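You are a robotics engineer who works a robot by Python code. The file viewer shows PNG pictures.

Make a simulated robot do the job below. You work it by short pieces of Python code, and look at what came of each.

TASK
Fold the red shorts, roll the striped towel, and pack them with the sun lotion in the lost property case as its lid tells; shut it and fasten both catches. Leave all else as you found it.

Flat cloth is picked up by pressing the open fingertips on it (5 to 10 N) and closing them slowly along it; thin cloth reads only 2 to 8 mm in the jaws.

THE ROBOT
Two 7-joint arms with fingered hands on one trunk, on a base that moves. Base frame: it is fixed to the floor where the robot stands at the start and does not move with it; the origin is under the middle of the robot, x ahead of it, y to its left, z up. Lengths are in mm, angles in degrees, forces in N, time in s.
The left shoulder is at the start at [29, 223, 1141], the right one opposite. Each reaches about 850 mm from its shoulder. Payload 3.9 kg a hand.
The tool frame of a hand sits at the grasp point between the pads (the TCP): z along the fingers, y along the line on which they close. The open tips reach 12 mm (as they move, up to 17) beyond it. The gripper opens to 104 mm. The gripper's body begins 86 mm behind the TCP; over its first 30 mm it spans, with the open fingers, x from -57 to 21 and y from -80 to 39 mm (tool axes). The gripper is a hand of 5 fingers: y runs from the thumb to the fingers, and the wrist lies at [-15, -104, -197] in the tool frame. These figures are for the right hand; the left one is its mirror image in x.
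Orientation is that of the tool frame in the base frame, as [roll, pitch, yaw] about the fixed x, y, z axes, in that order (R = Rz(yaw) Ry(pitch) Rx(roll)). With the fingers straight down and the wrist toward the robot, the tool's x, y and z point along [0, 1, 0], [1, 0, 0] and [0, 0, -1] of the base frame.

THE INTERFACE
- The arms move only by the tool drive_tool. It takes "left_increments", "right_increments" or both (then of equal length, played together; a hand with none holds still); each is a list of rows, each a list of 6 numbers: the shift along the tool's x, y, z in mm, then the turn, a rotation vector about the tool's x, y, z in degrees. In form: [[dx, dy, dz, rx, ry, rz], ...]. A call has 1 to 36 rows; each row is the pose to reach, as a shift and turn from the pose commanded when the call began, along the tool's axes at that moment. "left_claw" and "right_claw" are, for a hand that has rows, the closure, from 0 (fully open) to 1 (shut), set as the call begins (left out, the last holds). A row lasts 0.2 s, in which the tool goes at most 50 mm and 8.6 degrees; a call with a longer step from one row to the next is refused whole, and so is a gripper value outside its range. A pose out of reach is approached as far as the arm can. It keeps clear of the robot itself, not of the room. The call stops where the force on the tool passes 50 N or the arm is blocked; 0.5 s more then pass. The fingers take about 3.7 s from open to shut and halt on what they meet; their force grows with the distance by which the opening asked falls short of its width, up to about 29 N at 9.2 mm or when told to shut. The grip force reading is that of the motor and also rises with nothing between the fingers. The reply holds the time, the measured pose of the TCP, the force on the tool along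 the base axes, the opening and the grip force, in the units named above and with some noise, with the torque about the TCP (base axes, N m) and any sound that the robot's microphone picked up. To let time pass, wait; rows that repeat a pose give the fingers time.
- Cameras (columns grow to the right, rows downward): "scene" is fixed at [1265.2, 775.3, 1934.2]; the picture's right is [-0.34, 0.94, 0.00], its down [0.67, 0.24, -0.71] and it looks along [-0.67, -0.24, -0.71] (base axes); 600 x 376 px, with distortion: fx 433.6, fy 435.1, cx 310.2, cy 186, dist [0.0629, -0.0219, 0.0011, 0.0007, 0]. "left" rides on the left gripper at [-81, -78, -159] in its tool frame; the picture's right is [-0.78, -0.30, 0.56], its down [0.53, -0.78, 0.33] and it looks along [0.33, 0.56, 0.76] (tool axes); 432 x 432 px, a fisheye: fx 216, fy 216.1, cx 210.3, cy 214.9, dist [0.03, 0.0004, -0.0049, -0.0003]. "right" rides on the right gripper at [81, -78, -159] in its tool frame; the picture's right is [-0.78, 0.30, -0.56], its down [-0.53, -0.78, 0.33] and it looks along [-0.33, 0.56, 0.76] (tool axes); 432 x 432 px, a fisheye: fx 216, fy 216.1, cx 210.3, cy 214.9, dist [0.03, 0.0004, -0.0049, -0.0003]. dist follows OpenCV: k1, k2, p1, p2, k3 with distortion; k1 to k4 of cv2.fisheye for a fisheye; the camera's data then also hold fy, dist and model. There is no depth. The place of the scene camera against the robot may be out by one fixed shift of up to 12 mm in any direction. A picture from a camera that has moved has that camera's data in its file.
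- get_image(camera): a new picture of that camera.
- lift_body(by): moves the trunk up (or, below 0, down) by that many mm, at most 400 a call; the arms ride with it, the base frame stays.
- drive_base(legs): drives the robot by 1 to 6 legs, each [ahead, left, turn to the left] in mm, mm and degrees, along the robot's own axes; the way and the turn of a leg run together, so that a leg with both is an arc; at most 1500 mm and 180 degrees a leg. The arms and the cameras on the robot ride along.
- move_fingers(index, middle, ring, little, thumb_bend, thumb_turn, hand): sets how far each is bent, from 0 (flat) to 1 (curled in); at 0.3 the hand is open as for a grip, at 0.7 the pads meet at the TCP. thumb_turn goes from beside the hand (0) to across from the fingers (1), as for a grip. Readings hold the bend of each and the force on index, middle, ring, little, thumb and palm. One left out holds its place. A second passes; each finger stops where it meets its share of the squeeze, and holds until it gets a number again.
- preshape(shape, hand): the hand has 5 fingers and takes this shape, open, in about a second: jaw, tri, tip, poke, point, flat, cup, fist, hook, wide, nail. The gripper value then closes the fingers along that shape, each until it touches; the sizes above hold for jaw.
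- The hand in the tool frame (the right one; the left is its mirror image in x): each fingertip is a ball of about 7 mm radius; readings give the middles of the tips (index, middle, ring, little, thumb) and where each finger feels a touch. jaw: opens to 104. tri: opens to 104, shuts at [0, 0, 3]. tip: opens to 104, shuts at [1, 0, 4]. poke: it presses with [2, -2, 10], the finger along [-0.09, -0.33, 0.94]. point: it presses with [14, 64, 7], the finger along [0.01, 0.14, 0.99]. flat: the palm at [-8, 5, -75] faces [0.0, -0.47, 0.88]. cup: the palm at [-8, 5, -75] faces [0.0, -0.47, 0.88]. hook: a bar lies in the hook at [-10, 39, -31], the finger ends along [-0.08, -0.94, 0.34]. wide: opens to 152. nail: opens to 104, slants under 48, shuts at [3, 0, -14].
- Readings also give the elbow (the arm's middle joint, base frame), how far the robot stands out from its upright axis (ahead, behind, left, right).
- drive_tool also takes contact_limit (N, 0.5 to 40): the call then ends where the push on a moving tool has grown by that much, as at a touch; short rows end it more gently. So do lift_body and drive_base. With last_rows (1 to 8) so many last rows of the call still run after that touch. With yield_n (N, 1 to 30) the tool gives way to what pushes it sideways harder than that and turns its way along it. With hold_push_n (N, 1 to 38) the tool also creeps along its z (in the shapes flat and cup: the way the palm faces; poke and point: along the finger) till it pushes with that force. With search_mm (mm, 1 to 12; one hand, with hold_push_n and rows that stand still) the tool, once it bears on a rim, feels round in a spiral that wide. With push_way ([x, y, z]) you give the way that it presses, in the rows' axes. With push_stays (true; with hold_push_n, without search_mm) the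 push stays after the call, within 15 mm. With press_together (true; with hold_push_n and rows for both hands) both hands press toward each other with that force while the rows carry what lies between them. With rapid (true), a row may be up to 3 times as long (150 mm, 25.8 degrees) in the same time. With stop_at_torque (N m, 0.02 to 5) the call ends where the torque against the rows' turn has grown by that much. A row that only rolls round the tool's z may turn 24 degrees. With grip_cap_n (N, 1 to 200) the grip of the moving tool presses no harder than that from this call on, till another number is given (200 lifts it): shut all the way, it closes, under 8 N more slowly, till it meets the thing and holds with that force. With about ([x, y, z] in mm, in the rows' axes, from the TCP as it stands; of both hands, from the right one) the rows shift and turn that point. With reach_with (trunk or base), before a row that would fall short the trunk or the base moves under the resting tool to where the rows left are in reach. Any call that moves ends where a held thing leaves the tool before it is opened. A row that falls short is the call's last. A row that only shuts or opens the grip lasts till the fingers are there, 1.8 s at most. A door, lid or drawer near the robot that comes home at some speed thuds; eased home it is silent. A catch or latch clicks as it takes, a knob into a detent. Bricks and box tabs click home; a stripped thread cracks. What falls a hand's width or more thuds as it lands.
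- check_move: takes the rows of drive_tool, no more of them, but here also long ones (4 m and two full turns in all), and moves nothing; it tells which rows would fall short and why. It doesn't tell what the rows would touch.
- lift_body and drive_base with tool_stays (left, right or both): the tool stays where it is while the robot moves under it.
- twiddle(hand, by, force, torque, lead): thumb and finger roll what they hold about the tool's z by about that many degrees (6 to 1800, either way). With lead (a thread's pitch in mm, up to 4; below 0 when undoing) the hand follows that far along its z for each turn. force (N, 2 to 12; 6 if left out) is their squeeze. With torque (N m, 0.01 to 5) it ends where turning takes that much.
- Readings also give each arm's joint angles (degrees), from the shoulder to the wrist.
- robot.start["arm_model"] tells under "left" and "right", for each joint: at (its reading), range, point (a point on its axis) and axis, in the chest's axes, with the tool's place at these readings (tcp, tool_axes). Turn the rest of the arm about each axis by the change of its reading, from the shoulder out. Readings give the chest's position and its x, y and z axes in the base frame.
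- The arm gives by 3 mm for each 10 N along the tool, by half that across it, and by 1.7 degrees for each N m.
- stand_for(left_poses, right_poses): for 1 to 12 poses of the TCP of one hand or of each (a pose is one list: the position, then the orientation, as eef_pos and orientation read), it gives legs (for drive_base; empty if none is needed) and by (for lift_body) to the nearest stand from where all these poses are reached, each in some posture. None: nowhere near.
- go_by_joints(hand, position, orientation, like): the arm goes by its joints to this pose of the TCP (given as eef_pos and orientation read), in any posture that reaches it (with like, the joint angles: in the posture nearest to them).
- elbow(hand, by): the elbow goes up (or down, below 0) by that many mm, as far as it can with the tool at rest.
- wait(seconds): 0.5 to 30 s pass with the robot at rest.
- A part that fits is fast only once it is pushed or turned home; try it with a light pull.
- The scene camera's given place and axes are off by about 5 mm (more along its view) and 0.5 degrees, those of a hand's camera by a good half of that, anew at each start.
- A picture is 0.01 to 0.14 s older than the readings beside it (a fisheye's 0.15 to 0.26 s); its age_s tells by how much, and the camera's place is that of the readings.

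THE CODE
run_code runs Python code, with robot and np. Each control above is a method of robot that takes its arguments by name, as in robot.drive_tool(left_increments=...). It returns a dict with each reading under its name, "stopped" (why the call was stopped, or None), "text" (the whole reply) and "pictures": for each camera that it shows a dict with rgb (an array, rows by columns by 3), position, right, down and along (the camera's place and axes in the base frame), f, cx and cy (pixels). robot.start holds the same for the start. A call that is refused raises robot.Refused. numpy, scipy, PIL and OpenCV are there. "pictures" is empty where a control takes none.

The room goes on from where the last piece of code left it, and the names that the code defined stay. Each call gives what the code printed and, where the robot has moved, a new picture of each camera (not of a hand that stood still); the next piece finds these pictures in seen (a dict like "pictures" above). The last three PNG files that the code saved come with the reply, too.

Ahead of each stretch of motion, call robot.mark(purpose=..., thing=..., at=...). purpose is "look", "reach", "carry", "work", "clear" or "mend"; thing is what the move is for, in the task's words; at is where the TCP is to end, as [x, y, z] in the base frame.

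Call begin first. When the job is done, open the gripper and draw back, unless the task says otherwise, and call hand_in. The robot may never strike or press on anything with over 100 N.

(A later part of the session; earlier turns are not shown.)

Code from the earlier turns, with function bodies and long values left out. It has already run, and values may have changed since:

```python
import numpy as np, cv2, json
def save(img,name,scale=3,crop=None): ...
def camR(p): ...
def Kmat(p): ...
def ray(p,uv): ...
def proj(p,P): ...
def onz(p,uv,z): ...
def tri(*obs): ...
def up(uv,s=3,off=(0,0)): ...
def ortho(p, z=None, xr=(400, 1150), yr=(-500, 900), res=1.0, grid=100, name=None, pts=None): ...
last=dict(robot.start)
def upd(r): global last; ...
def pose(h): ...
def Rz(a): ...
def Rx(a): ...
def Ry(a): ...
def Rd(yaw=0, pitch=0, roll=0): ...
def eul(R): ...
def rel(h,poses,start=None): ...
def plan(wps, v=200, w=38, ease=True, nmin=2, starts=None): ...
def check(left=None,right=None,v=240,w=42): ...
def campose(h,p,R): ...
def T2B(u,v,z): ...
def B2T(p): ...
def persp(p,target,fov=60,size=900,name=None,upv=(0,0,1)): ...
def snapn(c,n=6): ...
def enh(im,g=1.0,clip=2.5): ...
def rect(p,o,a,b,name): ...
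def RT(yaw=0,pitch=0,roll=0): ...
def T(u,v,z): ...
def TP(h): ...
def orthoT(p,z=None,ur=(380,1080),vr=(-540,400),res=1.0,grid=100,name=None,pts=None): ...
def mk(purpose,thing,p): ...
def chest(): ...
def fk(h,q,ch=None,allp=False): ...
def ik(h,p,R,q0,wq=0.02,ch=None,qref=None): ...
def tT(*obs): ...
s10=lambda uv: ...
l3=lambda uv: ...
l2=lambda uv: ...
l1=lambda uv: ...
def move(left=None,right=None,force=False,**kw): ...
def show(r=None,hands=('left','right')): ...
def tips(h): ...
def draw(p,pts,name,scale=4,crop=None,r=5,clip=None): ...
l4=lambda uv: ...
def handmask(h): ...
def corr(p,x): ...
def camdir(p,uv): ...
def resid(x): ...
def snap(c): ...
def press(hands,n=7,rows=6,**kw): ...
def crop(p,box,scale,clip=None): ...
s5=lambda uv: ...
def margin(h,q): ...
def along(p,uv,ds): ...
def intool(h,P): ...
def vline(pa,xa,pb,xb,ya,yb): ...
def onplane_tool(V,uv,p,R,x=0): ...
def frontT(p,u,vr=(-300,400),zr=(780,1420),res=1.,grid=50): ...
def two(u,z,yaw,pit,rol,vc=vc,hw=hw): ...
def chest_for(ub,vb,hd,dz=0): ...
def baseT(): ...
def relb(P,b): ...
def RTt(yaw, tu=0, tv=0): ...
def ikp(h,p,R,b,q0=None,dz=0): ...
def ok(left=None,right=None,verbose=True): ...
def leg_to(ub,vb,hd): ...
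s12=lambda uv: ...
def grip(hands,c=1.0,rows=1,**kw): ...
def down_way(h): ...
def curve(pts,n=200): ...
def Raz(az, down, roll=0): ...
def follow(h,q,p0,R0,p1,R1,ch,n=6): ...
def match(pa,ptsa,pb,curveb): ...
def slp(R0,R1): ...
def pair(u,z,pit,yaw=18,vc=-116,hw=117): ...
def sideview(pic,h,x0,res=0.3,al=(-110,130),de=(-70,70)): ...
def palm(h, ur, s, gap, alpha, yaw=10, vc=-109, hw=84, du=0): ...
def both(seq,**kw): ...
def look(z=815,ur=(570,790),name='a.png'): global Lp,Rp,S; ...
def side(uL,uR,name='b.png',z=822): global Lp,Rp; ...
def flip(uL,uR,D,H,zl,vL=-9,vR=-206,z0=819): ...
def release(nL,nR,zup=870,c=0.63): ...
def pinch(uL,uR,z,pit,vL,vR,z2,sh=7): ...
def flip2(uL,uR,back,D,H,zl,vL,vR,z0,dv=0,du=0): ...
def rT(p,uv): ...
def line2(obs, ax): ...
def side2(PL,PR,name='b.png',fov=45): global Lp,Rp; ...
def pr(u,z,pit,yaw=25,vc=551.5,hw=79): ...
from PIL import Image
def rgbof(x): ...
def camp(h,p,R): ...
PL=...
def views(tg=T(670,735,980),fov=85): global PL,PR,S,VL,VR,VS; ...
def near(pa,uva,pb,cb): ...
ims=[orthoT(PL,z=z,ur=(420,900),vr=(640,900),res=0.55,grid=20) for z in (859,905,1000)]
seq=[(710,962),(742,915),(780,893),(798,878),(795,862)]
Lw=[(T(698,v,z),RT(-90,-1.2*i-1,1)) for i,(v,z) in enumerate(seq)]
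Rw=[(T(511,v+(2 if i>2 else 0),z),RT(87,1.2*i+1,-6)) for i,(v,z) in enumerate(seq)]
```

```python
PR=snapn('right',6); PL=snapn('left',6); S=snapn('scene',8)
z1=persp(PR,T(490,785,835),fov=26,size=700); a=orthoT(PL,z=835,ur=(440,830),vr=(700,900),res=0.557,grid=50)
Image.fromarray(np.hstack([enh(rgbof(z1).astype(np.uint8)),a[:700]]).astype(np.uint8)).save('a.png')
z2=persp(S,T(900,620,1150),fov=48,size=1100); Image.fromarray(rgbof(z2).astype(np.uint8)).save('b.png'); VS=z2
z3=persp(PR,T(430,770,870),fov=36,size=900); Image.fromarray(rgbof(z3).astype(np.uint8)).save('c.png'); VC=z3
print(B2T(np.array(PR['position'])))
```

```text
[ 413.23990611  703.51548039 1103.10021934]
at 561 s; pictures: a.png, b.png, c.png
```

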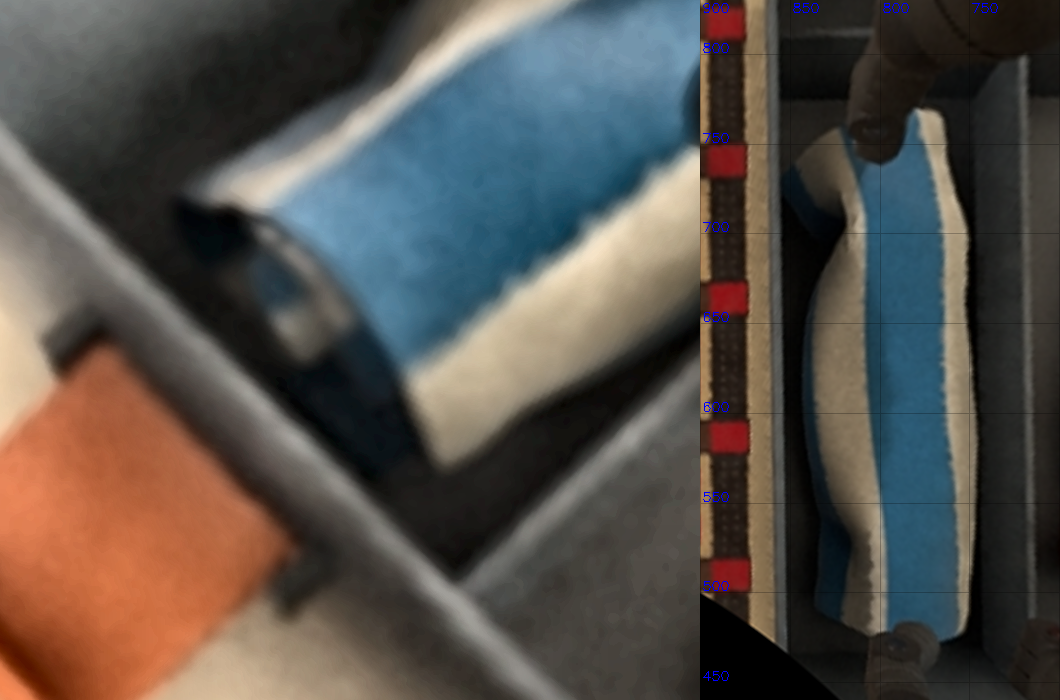

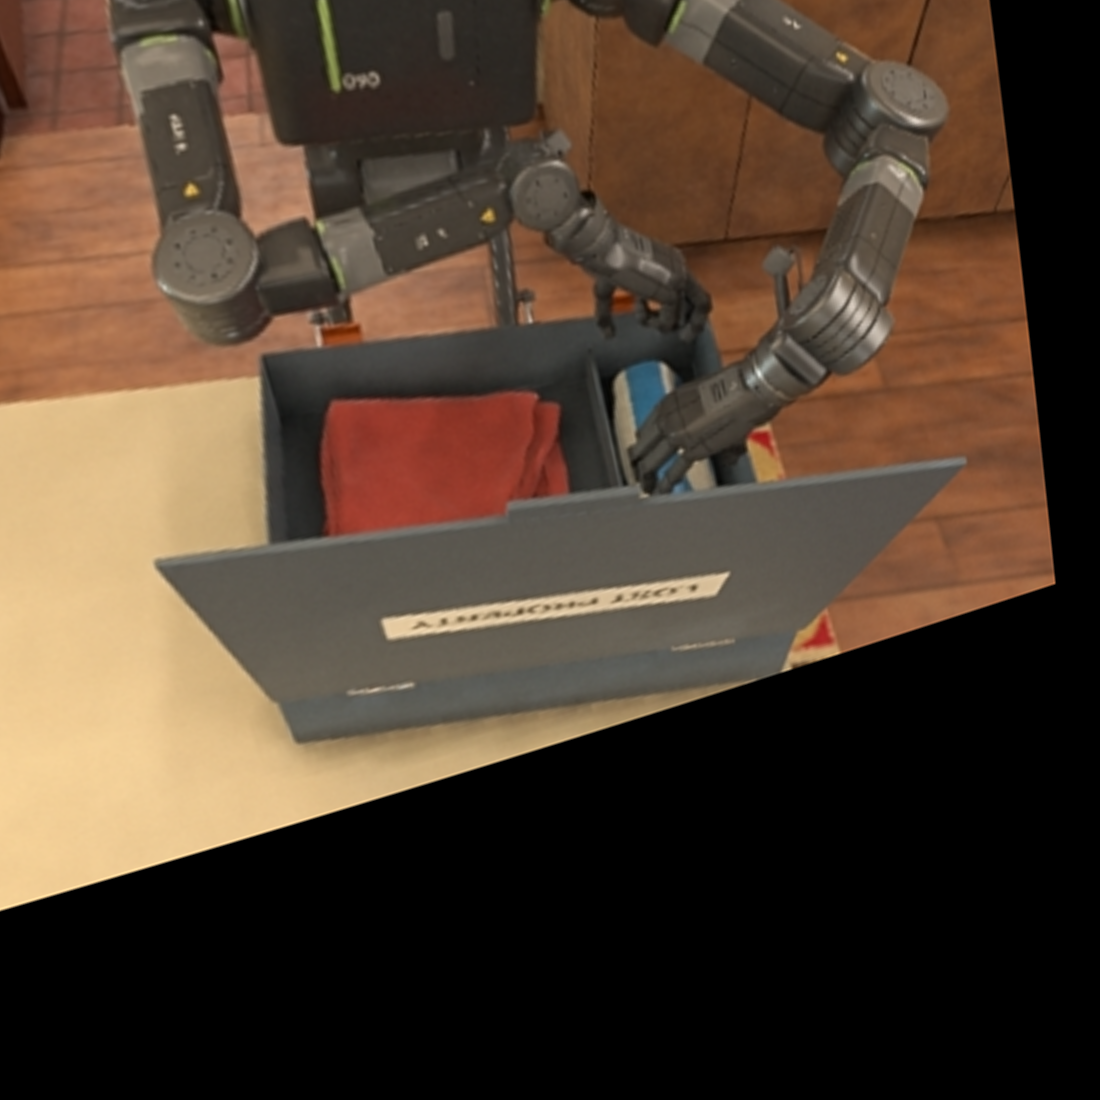

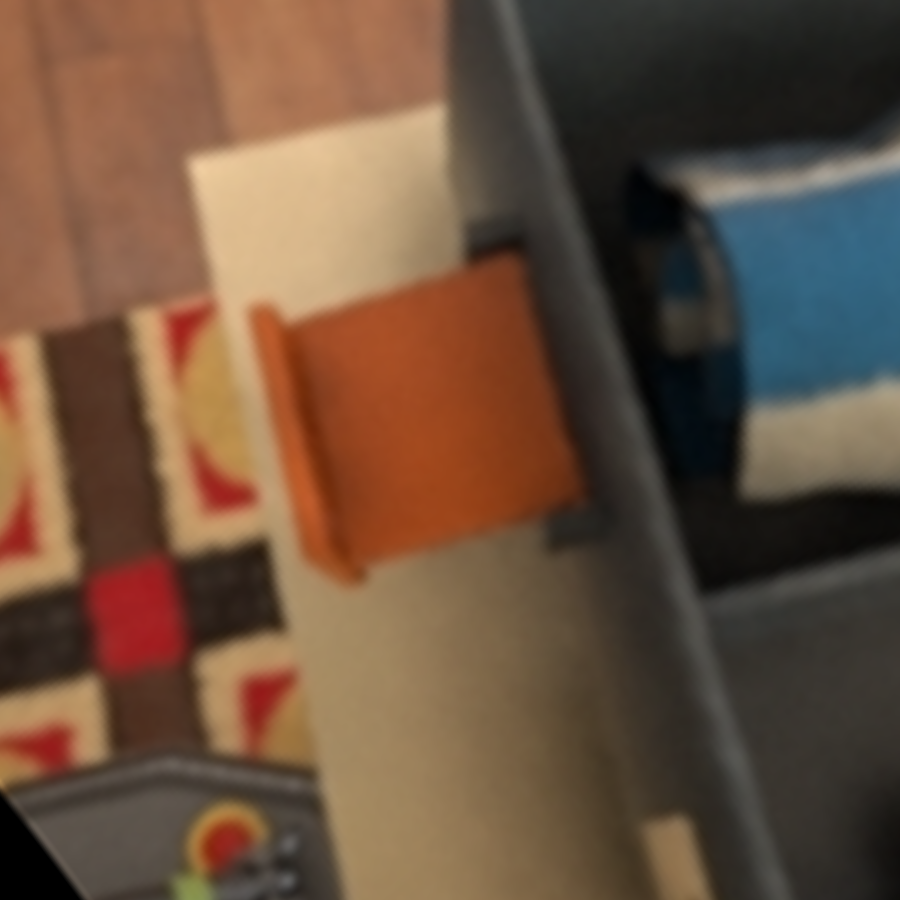

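```python
Hu,Hz,Rt=876.,910.,432.
def lidpose(th,p,rt,nt=-10,yaw=-10,v=625,d=48):
    t=np.radians(th); er=np.array([-np.cos(t),np.sin(t)]); en=np.array([np.sin(t),np.cos(t)])
    c=np.array([Hu,Hz])+rt*er+nt*en
    R=RT(yaw,p)
    return T(c[0],v,c[1])-R@np.array([0,-d/2,4]),R
b=baseT(); q=np.array(last['left_joint angles'])
for th,p,rt,yaw in [(101,40,Rt-50,-8),(80,45,Rt-38,-10),(60,50,Rt-28,-15),(30,58,Rt-16,-25),(0,65,Rt-5,-35)]:
    P,R=lidpose(th,p,rt,yaw=yaw); q=ikp('left',P,R,b,q)
print('base back')
q=np.array(last['left_joint angles'])
for th,p,rt,yaw in [(70,48,Rt-30,-12),(60,50,Rt-28,-12),(30,58,Rt-16,-15),(0,68,Rt-5,-20)]:
    P,R=lidpose(th,p,rt,yaw=yaw); q=ikp('left',P,R,(40,590,0),q)
q=np.array(last['right_joint angles'])
q=ikp('right',T(560,230,980),RT(20,45),b,q)
q=ikp('right',T(390,467,850),RT(12,80),(40,590,0),q)
# lid corners in the scene picture, on the planes of the case's sides
for uv,v in (((157,562),371),((965,460),865),((508,502),None),((637,488),None)):
    o=B2T(np.array(VS['position'])); d=B2T(ray(VS,uv)[1]) if isinstance(ray(VS,uv),tuple) else B2T(ray(VS,uv))
    print(uv,[(o+d*(z-o[2])/d[2]).round() for z in (1315,1325,1335,1345)])
```

```text
left [ 955.  623. 1305.] [ 94.3  11.  -52.7  58.9  29.  -57.4  34.6] 0.0 0.0 elb [ 342.  273. 1227.] wr [ 541.  112. 1389.] wrT [ 752.  666. 1389.]
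left [ 812.  623. 1316.] [ 87.5  24.  -49.7 101.3  25.1 -78.2  47.4] 0.0 0.0 elb [ 324.  345. 1191.] wr [ 394.  120. 1382.] wrT [ 604.  675. 1382.]
left [ 677.  622. 1276.] [ 79.6  31.9 -47.6 133.7  22.4 -90.7  57.2] 0.0 0.0 elb [ 301.  386. 1153.] wr [ 260.  138. 1323.] wrT [ 471.  693. 1323.]
left [ 519.  621. 1132.] [-22.9   7.6 -23.6 143.   77.4  -1.5 -78.6] 56.5 22.7 elb [-99. 260. 894.] wr [ 156.  151. 1018.] wrT [ 366.  706. 1018.]
left [454. 621. 923.] [-29.2  46.6 -42.3 132.4  52.7  32.2 -46. ] 0.0 0.0 elb [-89. 454. 988.] wr [ 69. 206. 912.] wrT [280. 762. 912.]
base back
left [ 742.  622. 1305.] [ 82.1   9.1 -40.8  76.7  15.  -60.4  33.8] 0.0 0.0 elb [ 342.  264. 1161.] wr [ 493.   92. 1359.] wrT [ 533.  682. 1359.]
left [ 677.  622. 1276.] [ 73.5  13.5 -41.1  97.1   9.6 -69.2  39.3] 0.0 0.0 elb [ 329.  289. 1114.] wr [ 427.   92. 1323.] wrT [ 467.  682. 1323.]
left [ 520.  623. 1132.] [ 40.3  24.1 -49.6 134.2 -19.7 -69.4  51. ] 0.0 0.0 elb [220. 345. 969.] wr [ 269.  105. 1148.] wrT [ 309.  695. 1148.]
left [454. 623. 924.] [ 25.7  38.1 -80.  115.8 -81.1 -60.4 107. ] 0.0 0.0 elb [132. 411. 954.] wr [211. 123. 901.] wrT [251. 713. 901.]
right [560. 230. 980.] [ 52.7 105.4 -98.3 134.5 -85.4 -34.7 154.3] 0.0 0.0 elb [ -37. -542. 1241.] wr [ 155. -412. 1045.] wrT [ 365.  143. 1045.]
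right [390. 467. 850.] [  20.7   41.8  -93.3   99.2 -103.1  -88.6  127.3] 0.0 0.0 elb [ 103. -425.  957.] wr [ 145. -182.  782.] wrT [185. 408. 782.]
(157, 562) [array([ 974.,  376., 1315.]), array([ 980.,  379., 1325.]), array([ 987.,  382., 1335.]), array([ 993.,  385., 1345.])]
(965, 460) [array([ 976.,  867., 1315.]), array([ 982.,  862., 1325.]), array([ 989.,  857., 1335.]), array([ 995.,  852., 1345.])]
(508, 502) [array([ 963.,  585., 1315.]), array([ 970.,  584., 1325.]), array([ 977.,  584., 1335.]), array([ 983.,  583., 1345.])]
(637, 488) [array([ 965.,  664., 1315.]), array([ 972.,  662., 1325.]), array([ 979.,  660., 1335.]), array([ 985.,  658., 1345.])]
at 561 s; pictures: none, as the robot has not moved
```

```python
mk('reach','case lid',T(885,618,1345))
Lw=[(T(720,765,1100),RT(-60,14)),(T(795,685,1270),RT(-28,31)),(T(885,618,1345),RT(-10,41))]
Rw=[(T(550,620,985),RT(58,14)),(T(590,420,995),RT(35,34)),(T(610,260,990),RT(22,48))]
if ok(left=Lw,right=Rw):
    move(left=Lw,right=Rw,v=200,w=38,lc=0.45)
    PL=snapn('left',4); S=snapn('scene',6); PR=snapn('right',3)
    VL=persp(PL,T(975,622,1320),fov=75,size=1000); VS=persp(S,T(975,622,1320),fov=45,size=1000)
    Image.fromarray(np.hstack([rgbof(VL),rgbof(VS)]).astype(np.uint8)).save('a.png')
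    print(np.array([B2T(t) for t in tips('left')]).round())
```

```text
12 rows: every row is in reach
t 565.0 stopped: None | sound: 
  left T [ 885.5  617.4 1345.3] F [-0.2, -0.1, -0.3] w 56.7 g 0.0 ff [0.0, 0.0, 0.0, 0.1, 0.0, 0.1] j [102.8, 22.1, -65.1, 77.1, 39.5, -63.1, 46.6] elb [ 531.  882. 1270.]
  right T [609.7 259.1 990.2] F [0.0, 0.0, 0.0] w 65.4 g 0.1 ff [0.1, 0.0, 0.1, 0.0, 0.0, 0.0] j [18.4, 96.8, -59.1, 132.3, -73.5, -37.0, 146.1] elb [ 230.    3. 1224.]
  >> ["left joints allow a turn about the tool's z of: [80.0, -90.0]", "right joints allow a turn about the tool's z of: [40.0, -30.0]"]
[[ 913.  607. 1365.]
 [ 916.  623. 1366.]
 [ 917.  640. 1369.]
 [ 914.  655. 1379.]
 [ 860.  621. 1319.]]
at 565 s; pictures: scene, right, left, a.png
```

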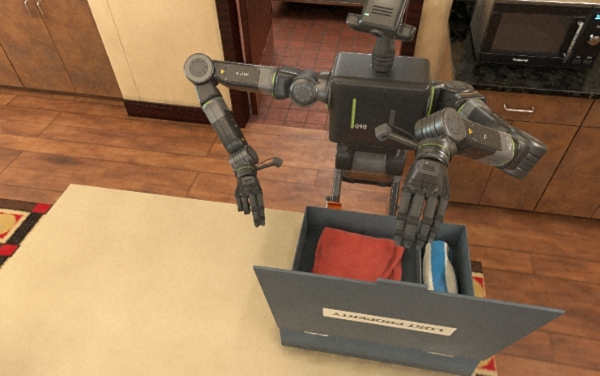

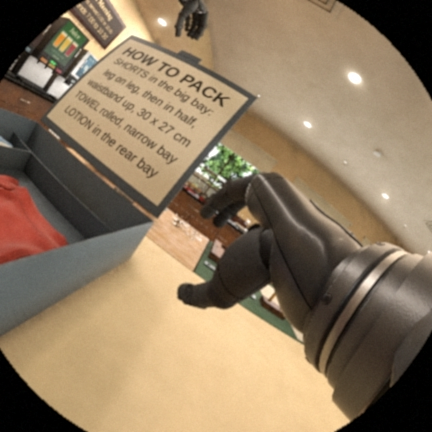

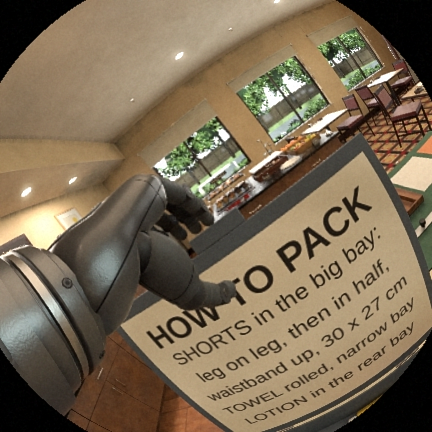

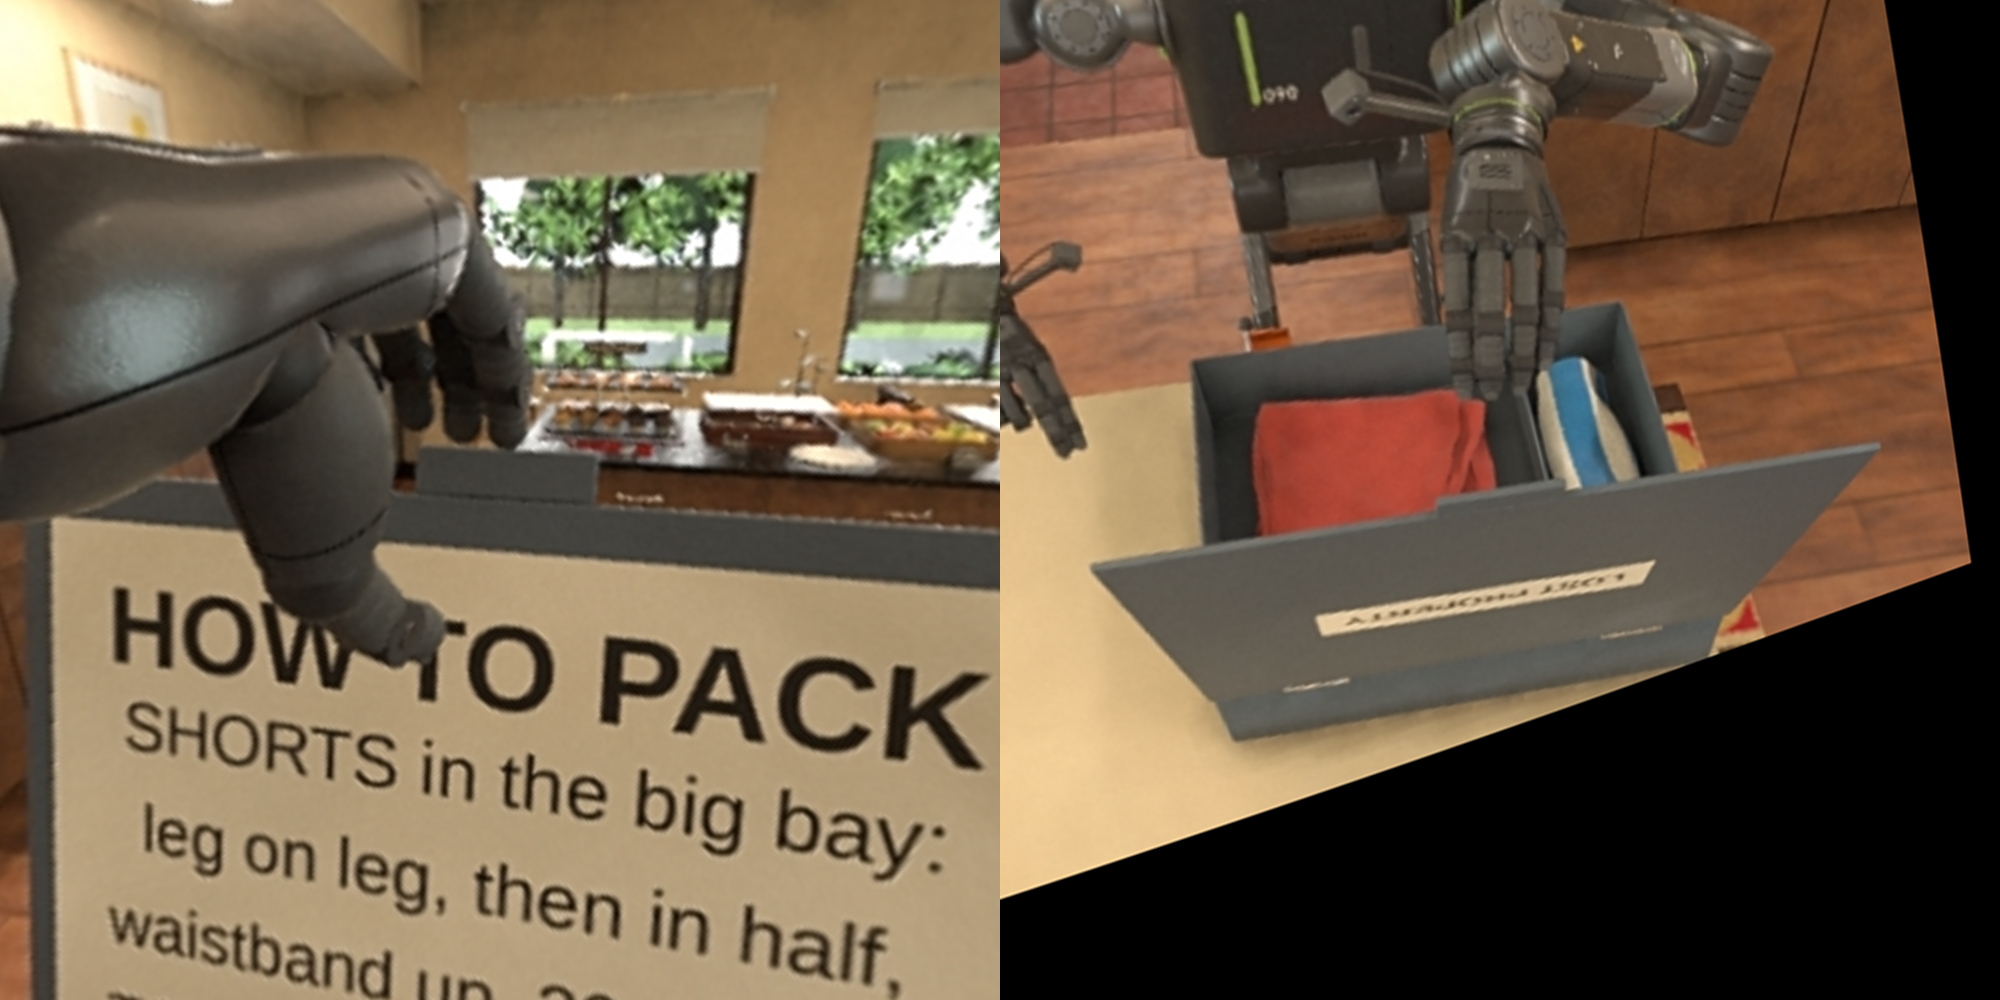

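```python
print('tab R',tT((VL,(598,458)),(VS,(437,499))))
print('tab L',tT((VL,(420,448)),(VS,(563,479))))
print('lid L corner',tT((VL,(35,470)),(VS,(880,444))))
V1=persp(PR,T(975,560,1320),fov=45,size=900); V2=persp(PR,T(872,375,905),fov=25,size=900); V3=persp(PL,T(976,374,1315),fov=25,size=600); V4=persp(PL,T(876,450,910),fov=35,size=600)
Image.fromarray(np.hstack([rgbof(V1),rgbof(V2)]).astype(np.uint8)).save('a.png')
Image.fromarray(np.hstack([rgbof(V3),rgbof(V4)]).astype(np.uint8)).save('b.png')
```

```text
tab R (array([ 980.9,  581.7, 1339.8]), [1.6, 1.6])
tab L (array([ 980.6,  659.6, 1340. ]), [0.1, 0.1])
lid L corner (array([ 976.6,  866.8, 1318.3]), [0.4, 0.4])
at 565 s; pictures: a.png, b.png
```

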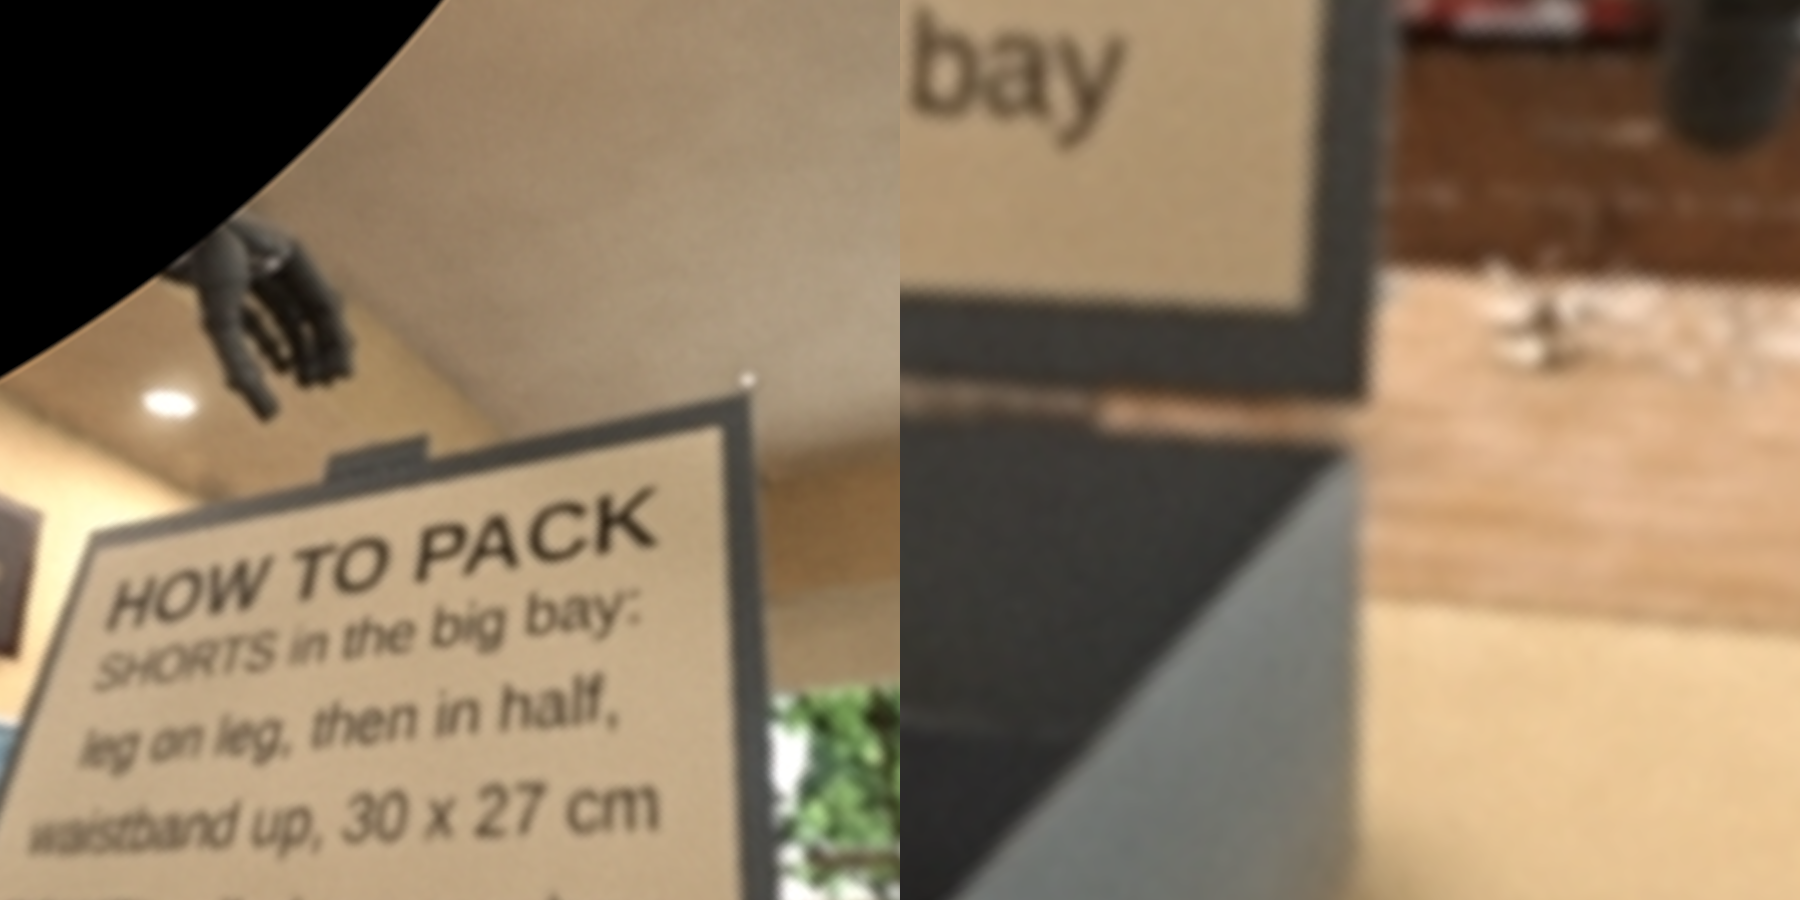

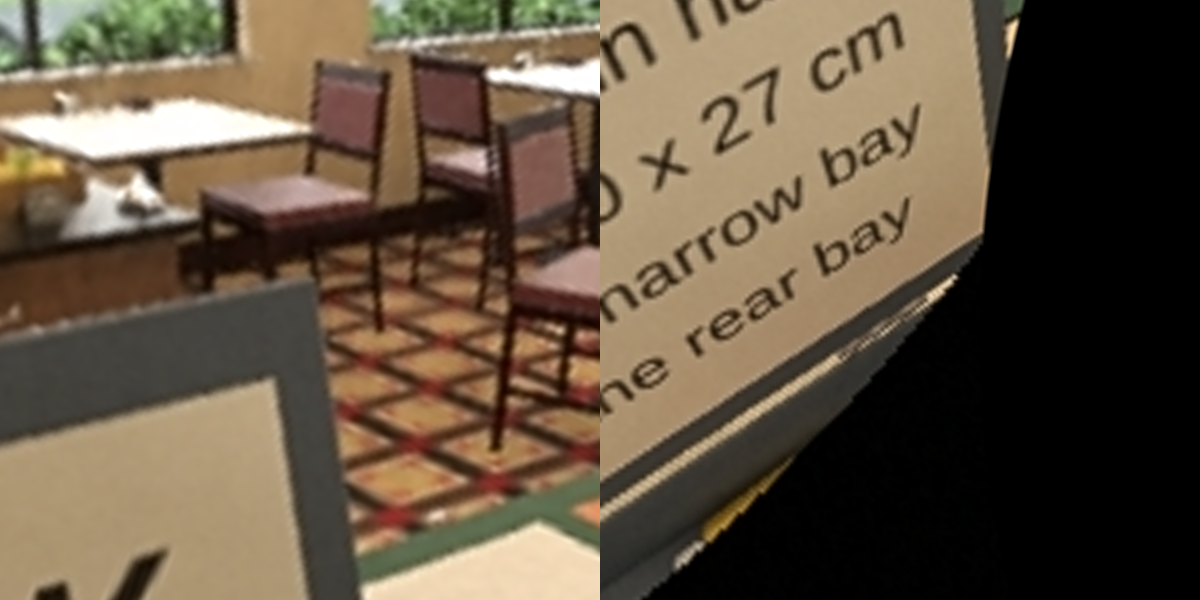

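```python
print('lid R corner',tT((V1,(749,395)),(V3,(313,279))), tT((V1,(749,395)),(VS,(92,566))))
print('tab R',tT((V1,(428,435)),(VL,(598,458))),'tab L',tT((V1,(330,455)),(VL,(420,448))))
def rayT(V,uv):
    o=B2T(np.array(V['position'])); r_=ray(V,uv); d=B2T(r_[1]) if isinstance(r_,tuple) else B2T(r_); return o,d
for uv in ((466,400),(452,457)):
    o,d=rayT(V2,uv); print(uv,[(o+d*(v-o[1])/d[1]).round(1) for v in (370,372,375,378)])
print('hinge corner',tT((V2,(466,400)),(VS,(212,701))))
```

```text
lid R corner (array([ 978. ,  370.4, 1317.4]), [2.6, 2.6]) (array([ 971.2,  372.7, 1311.6]), [2.1, 2.1])
tab R (array([ 984.4,  580.6, 1338.6]), [0.3, 0.3]) tab L (array([ 984.4,  659.5, 1339.7]), [1.6, 1.6])
(466, 400) [array([867.8, 370. , 918.6]), array([876.3, 372. , 916.3]), array([889.2, 375. , 912.8]), array([902.1, 378. , 909.3])]
(452, 457) [array([853.8, 370. , 908.7]), array([862.1, 372. , 906.2]), array([874.5, 375. , 902.4]), array([887. , 378. , 898.6])]
hinge corner (array([878.7, 372.9, 915.6]), [0.3, 0.3])
at 565 s; pictures: none, as the robot has not moved
```

```python
Hu,Hz=876.,907.
def cage(th,p,rc,nc=2,yaw=-10,v=614):
    t=np.radians(th); er=np.array([-np.cos(t),np.sin(t)]); en=np.array([np.sin(t),np.cos(t)])
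    c=np.array([Hu,Hz])+rc*er+nc*en; R=RT(yaw,p)
    return T(c[0],v,c[1])-4*R[:,2],R
mk('reach','case lid',T(969,614,1304))
hook=[(T(950,615,1343),RT(-8,41)),(T(972,614,1332),RT(-7,41)),(T(970,614,1305),RT(-7,41))]
arc1=[cage(th,np.interp(th,[68,104],[48,41]),np.interp(th,[68,104],[423,411]),yaw=np.interp(th,[68,104],[-11,-7])) for th in (101,96,90,84,78,73,68)]
if ok(left=hook+arc1):
    move(left=hook,v=90)
    PL=snap('left'); PR=snap('right')
    VL=persp(PL,T(975,622,1320),fov=50,size=700); V1=persp(PR,T(975,622,1320),fov=22,size=700)
    Image.fromarray(np.hstack([rgbof(VL),rgbof(V1)]).astype(np.uint8)).save('a.png')
    print(np.array([B2T(t) for t in tips('left')]).round())
```

```text
8 rows: every row is in reach
t 568.0 stopped: None | sound: 
  left T [ 969.9  614.6 1304.6] F [-0.4, -0.4, -0.6] w 56.7 g 0.0 ff [0.1, 0.0, 0.1, 0.0, 0.0, 0.0] j [100.9, 12.2, -68.1, 53.9, 36.7, -50.4, 42.4] elb [ 547.  828. 1262.]
  >> ["left joints allow a turn about the tool's z of: [50.0, -60.0]"]
[[ 998.  605. 1325.]
 [1001.  621. 1325.]
 [1000.  639. 1328.]
 [ 996.  654. 1339.]
 [ 944.  617. 1279.]]
at 568 s; pictures: scene, left, a.png
```

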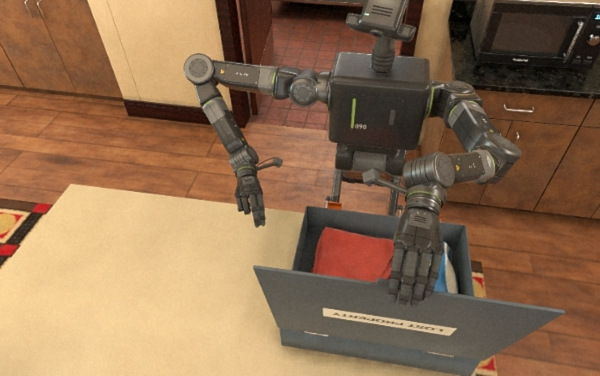

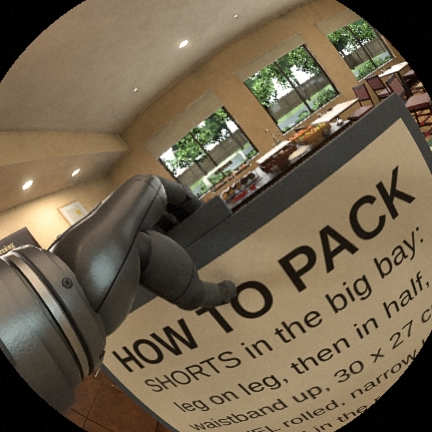

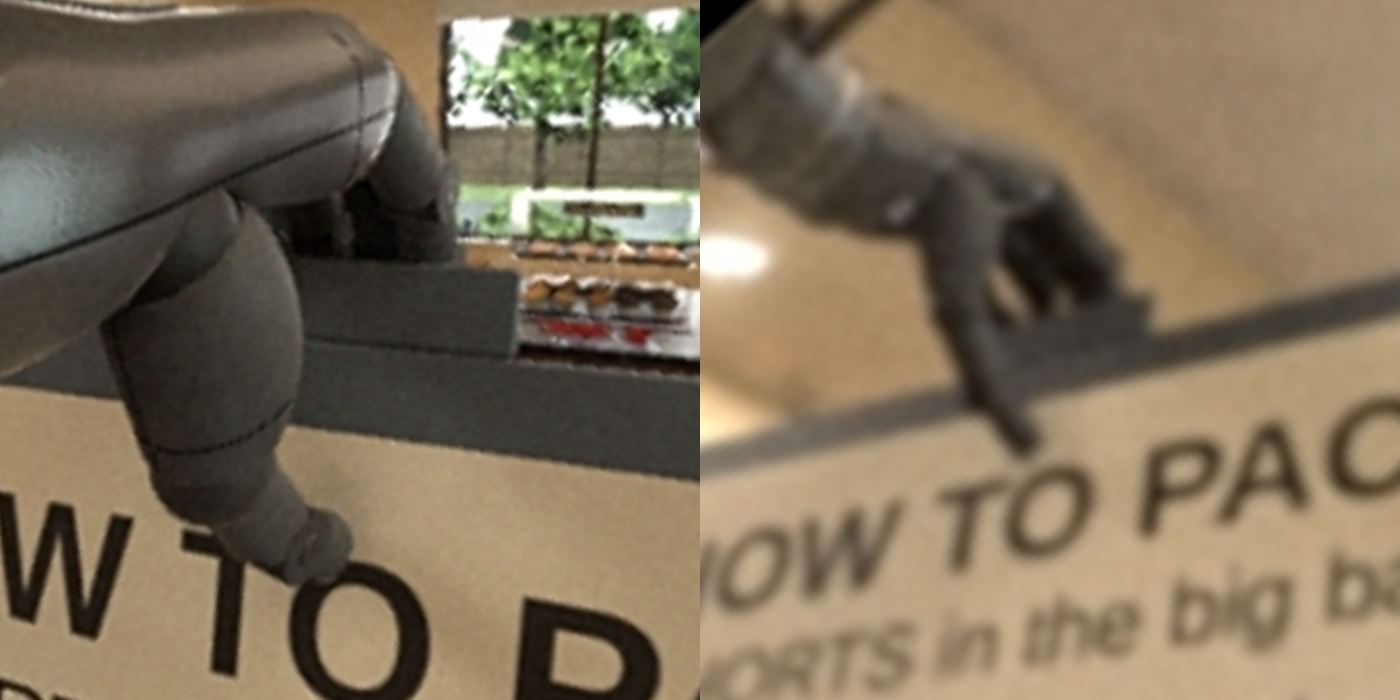

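```python
mk('work','case lid',arc1[-1][0])
move(left=arc1,v=100,lc=0.58)
PL=snap('left'); PR=snap('right'); c=arc1[-1][0]
VL=persp(PL,c,fov=50,size=700); V1=persp(PR,c,fov=25,size=700)
Image.fromarray(np.hstack([rgbof(VL),rgbof(V1)]).astype(np.uint8)).save('a.png')
print(np.array([B2T(t) for t in tips('left')]).round(), last['left_touch'])
```

```text
t 572.1 stopped: None | sound: 
  left T [ 715.3  613.  1302.6] F [-1.7, -0.6, 0.0] w 44.7 g 0.0 ff [0.0, 0.1, 0.1, 0.0, 1.2, 0.1] j [98.2, 35.1, -64.7, 123.1, 29.0, -85.0, 68.5] elb [ 504.  950. 1242.]
  >> ["left joints allow a turn about the tool's z of: [230.0, -100.0]"]
[[ 735.  603. 1322.]
 [ 739.  620. 1322.]
 [ 740.  637. 1325.]
 [ 734.  652. 1333.]
 [ 697.  616. 1278.]] [None, None, None, None, [0.8, -24.9, 6.2]]
at 572 s; pictures: scene, left, a.png
```

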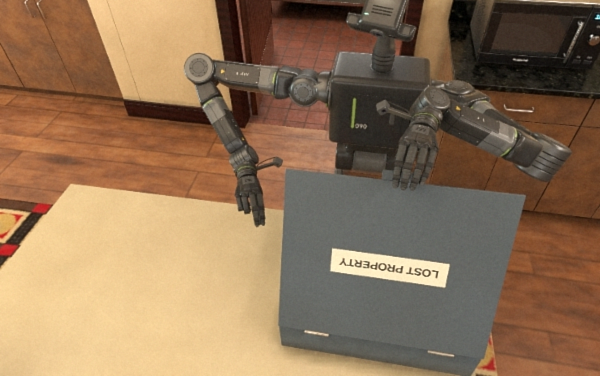

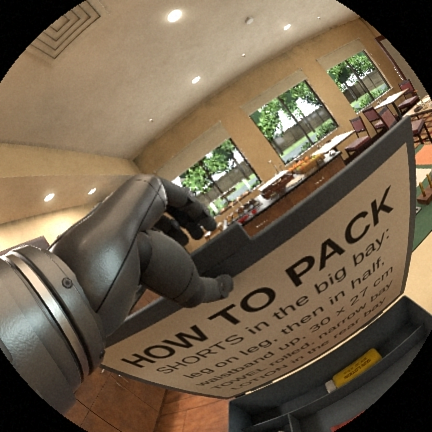

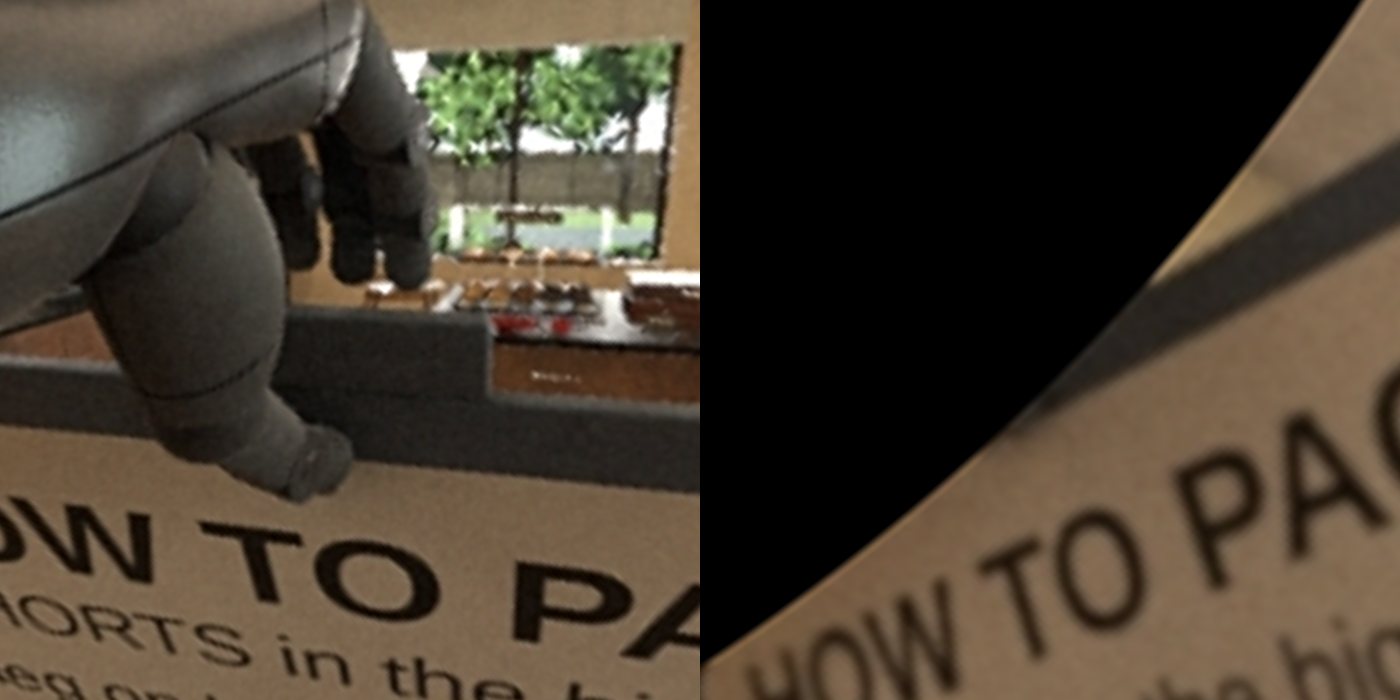

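```python
mk('work','case lid',T(440,614,925))
r=robot.drive_base(legs=[leg_to(40,590,0)],tool_stays='left'); upd(r); show(r); print(baseT())
print(np.array([B2T(t) for t in tips('left')]).round(), last['left_touch'])
tt=np.array([0.,-29,4])
def thumb(th,p,rt,nt=-8,yaw=-12,v=618):
    t=np.radians(th); er=np.array([-np.cos(t),np.sin(t)]); en=np.array([np.sin(t),np.cos(t)])
    c=np.array([Hu,Hz])+rt*er+nt*en; R=RT(yaw,p)
    return T(c[0],v,c[1])-R@tt,R
p,R=pose('left'); tt=R.T@(np.array(tips('left')[4])-p); print(tt)
def arcp(th): return thumb(th,np.interp(th,[0,15,40,65],[68,64,56,48]),np.interp(th,[0,15,40,65],[438,434,425,412]),yaw=np.interp(th,[0,65],[-18,-11]))
arc2=[arcp(th) for th in (60,54,48,42,36,30,24,18,12,7,4)]
print(ok(left=arc2+[arcp(0)]))
```

```text
t 576.2 stopped: None | sound: 
  left T [ 713.4  612.5 1301.4] F [-1.3, -0.4, -0.1] w 43.8 g 0.0 ff [0.0, 0.0, 0.0, 0.1, 0.7, 0.1] j [96.5, 21.1, -69.1, 84.1, 23.6, -59.6, 59.6] elb [ 365.  911. 1237.]
  right T [435.7 294.2 989.6] F [-0.1, -0.4, 0.5] w 65.4 g 0.0 ff [0.1, 0.1, 0.1, 0.0, 0.1, 0.0] j [18.3, 96.6, -59.2, 132.2, -73.7, -37.2, 145.9] elb [  58.   39. 1224.]
(np.float64(35.6), np.float64(590.7), 0.0)
[[ 733.  603. 1321.]
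 [ 737.  620. 1321.]
 [ 738.  636. 1324.]
 [ 733.  652. 1332.]
 [ 696.  616. 1277.]] [None, None, None, None, [0.3, -23.5, 5.5]]
[  0.5 -29.9   2.9]
11 rows: every row is in reach
True
at 576 s; pictures: scene, right
```

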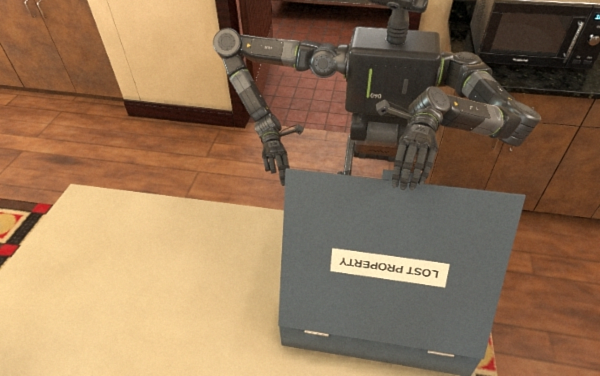

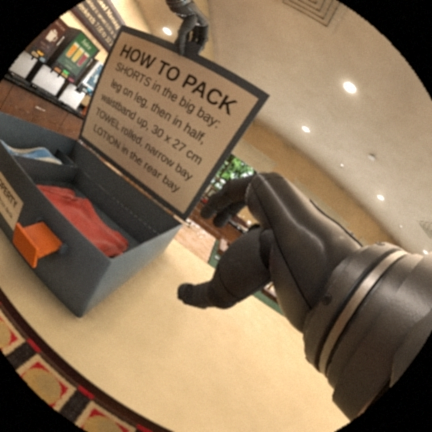

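```python
PRa=snapn('right',5)
move(left=arc2,v=140)
PL=snapn('left',3); PR=snapn('right',3); c=T(440,618,920)
VL=persp(PL,c,fov=60,size=800); V1=persp(PR,T(430,520,885),fov=50,size=800)
Image.fromarray(np.hstack([rgbof(VL),rgbof(V1)]).astype(np.uint8)).save('a.png')
print(np.array([B2T(t) for t in tips('left')]).round(), last['left_touch'])
```

```text
t 580.4 stopped: None | sound: 
  left T [447.8 614.1 958. ] F [0.8, 0.5, -2.6] w 42.9 g 0.1 ff [0.0, 0.0, 0.1, 0.0, 2.2, 0.0] j [47.3, 36.7, -102.1, 121.8, -67.8, -79.9, 103.4] elb [ 250.  992. 1008.]
  >> ["left joints allow a turn about the tool's z of: [190.0, -140.0]"]
[[459. 604. 983.]
 [465. 621. 983.]
 [467. 637. 986.]
 [461. 654. 991.]
 [440. 617. 930.]] [None, None, None, None, [-0.7, -25.3, -2.5]]
at 580 s; pictures: scene, left, a.png
```

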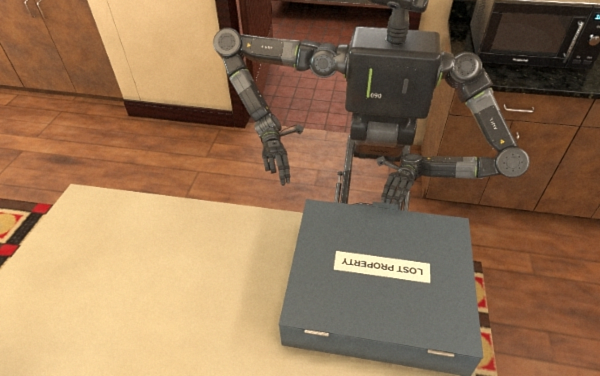

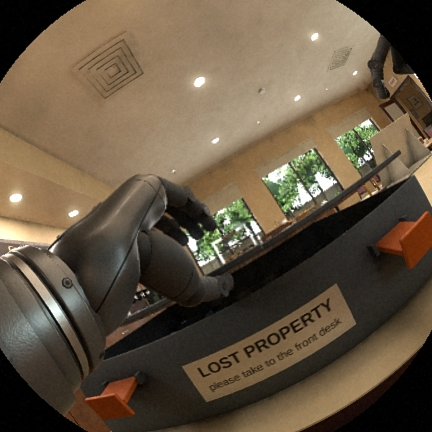

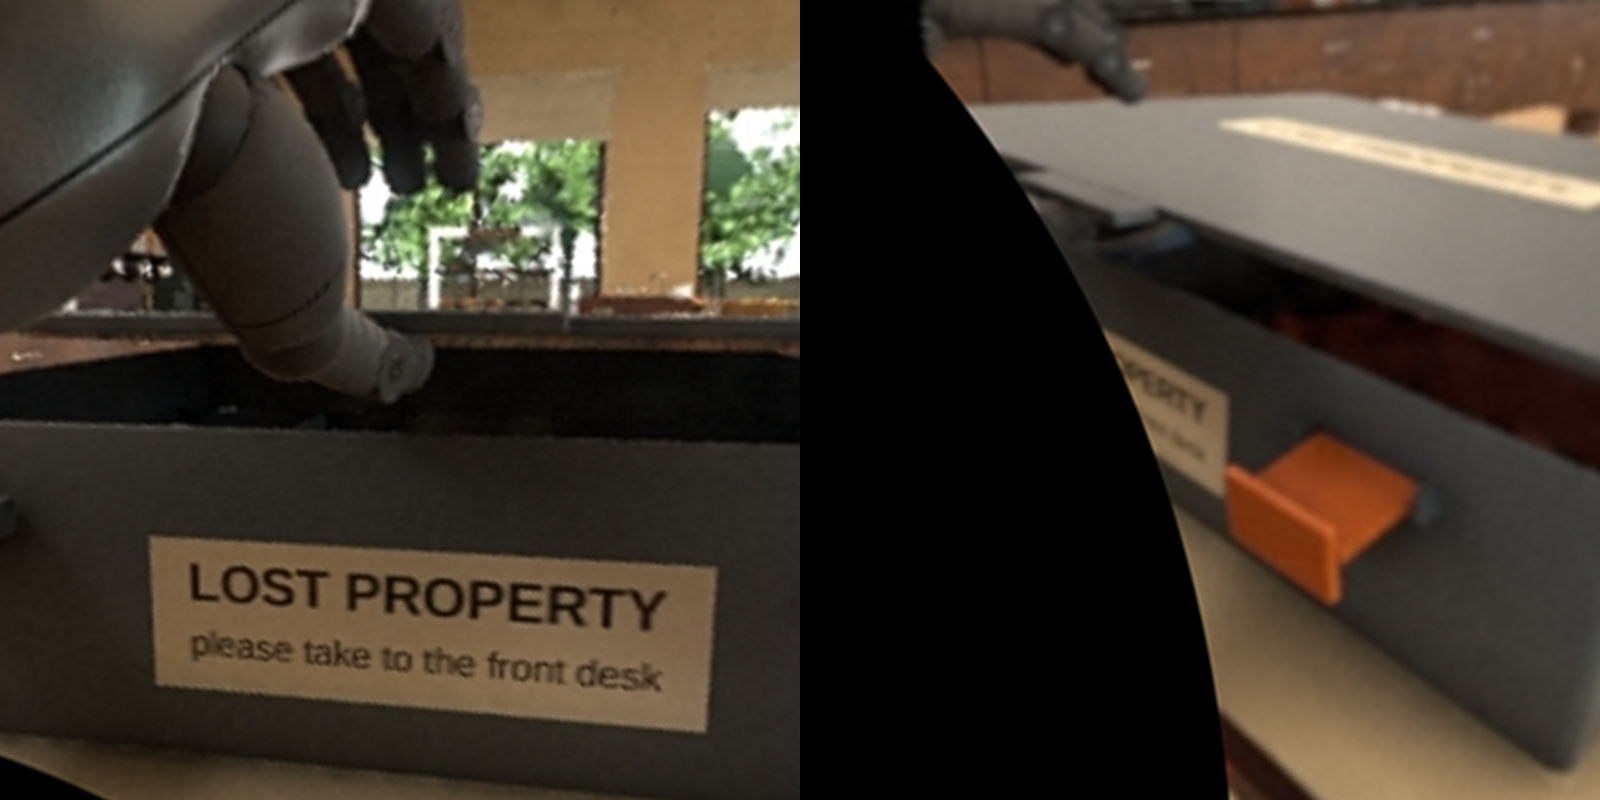

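```python
PL0,PR0=PL,PR
P,R=thumb(0,68,439,nt=-15,yaw=-18)
move(left=[arcp(2),(P,R)],v=25)
print(np.array([B2T(t) for t in tips('left')]).round(), last['left_touch'])
PL=snapn('left',5); PR=snapn('right',5)
A1=persp(PL,T(425,467,862),fov=24,size=800); A2=persp(PR,T(425,467,862),fov=30,size=800)
Image.fromarray(np.hstack([rgbof(A1),rgbof(A2)]).astype(np.uint8)).save('a.png')
B1=persp(PL,T(425,765,862),fov=24,size=800); B2=persp(PL0,T(425,765,862),fov=24,size=800)
Image.fromarray(np.hstack([rgbof(B1),rgbof(B2)]).astype(np.uint8)).save('b.png')
print(B2T(np.array(PL['position'])),B2T(np.array(PR['position'])))
```

```text
t 582.8 stopped: None | sound: 
  left T [444.4 616.1 921.4] F [-0.6, -0.4, -0.4] w 43.2 g 0.1 ff [0.0, 0.0, 0.1, 0.0, 0.0, 0.1] j [43.9, 35.9, -103.2, 115.7, -72.8, -79.5, 108.9] elb [239. 987. 995.]
  >> ["left joints allow a turn about the tool's z of: [200.0, -150.0]"]
[[456. 606. 947.]
 [461. 623. 947.]
 [464. 639. 949.]
 [458. 656. 954.]
 [437. 619. 893.]] [None, None, None, None, [-0.7, -25.3, -2.5]]
[249.23151205 594.06574059 910.11608041] [ 245.27137043  300.89860642 1039.8020701 ]
at 583 s; pictures: scene, left, a.png, b.png
```

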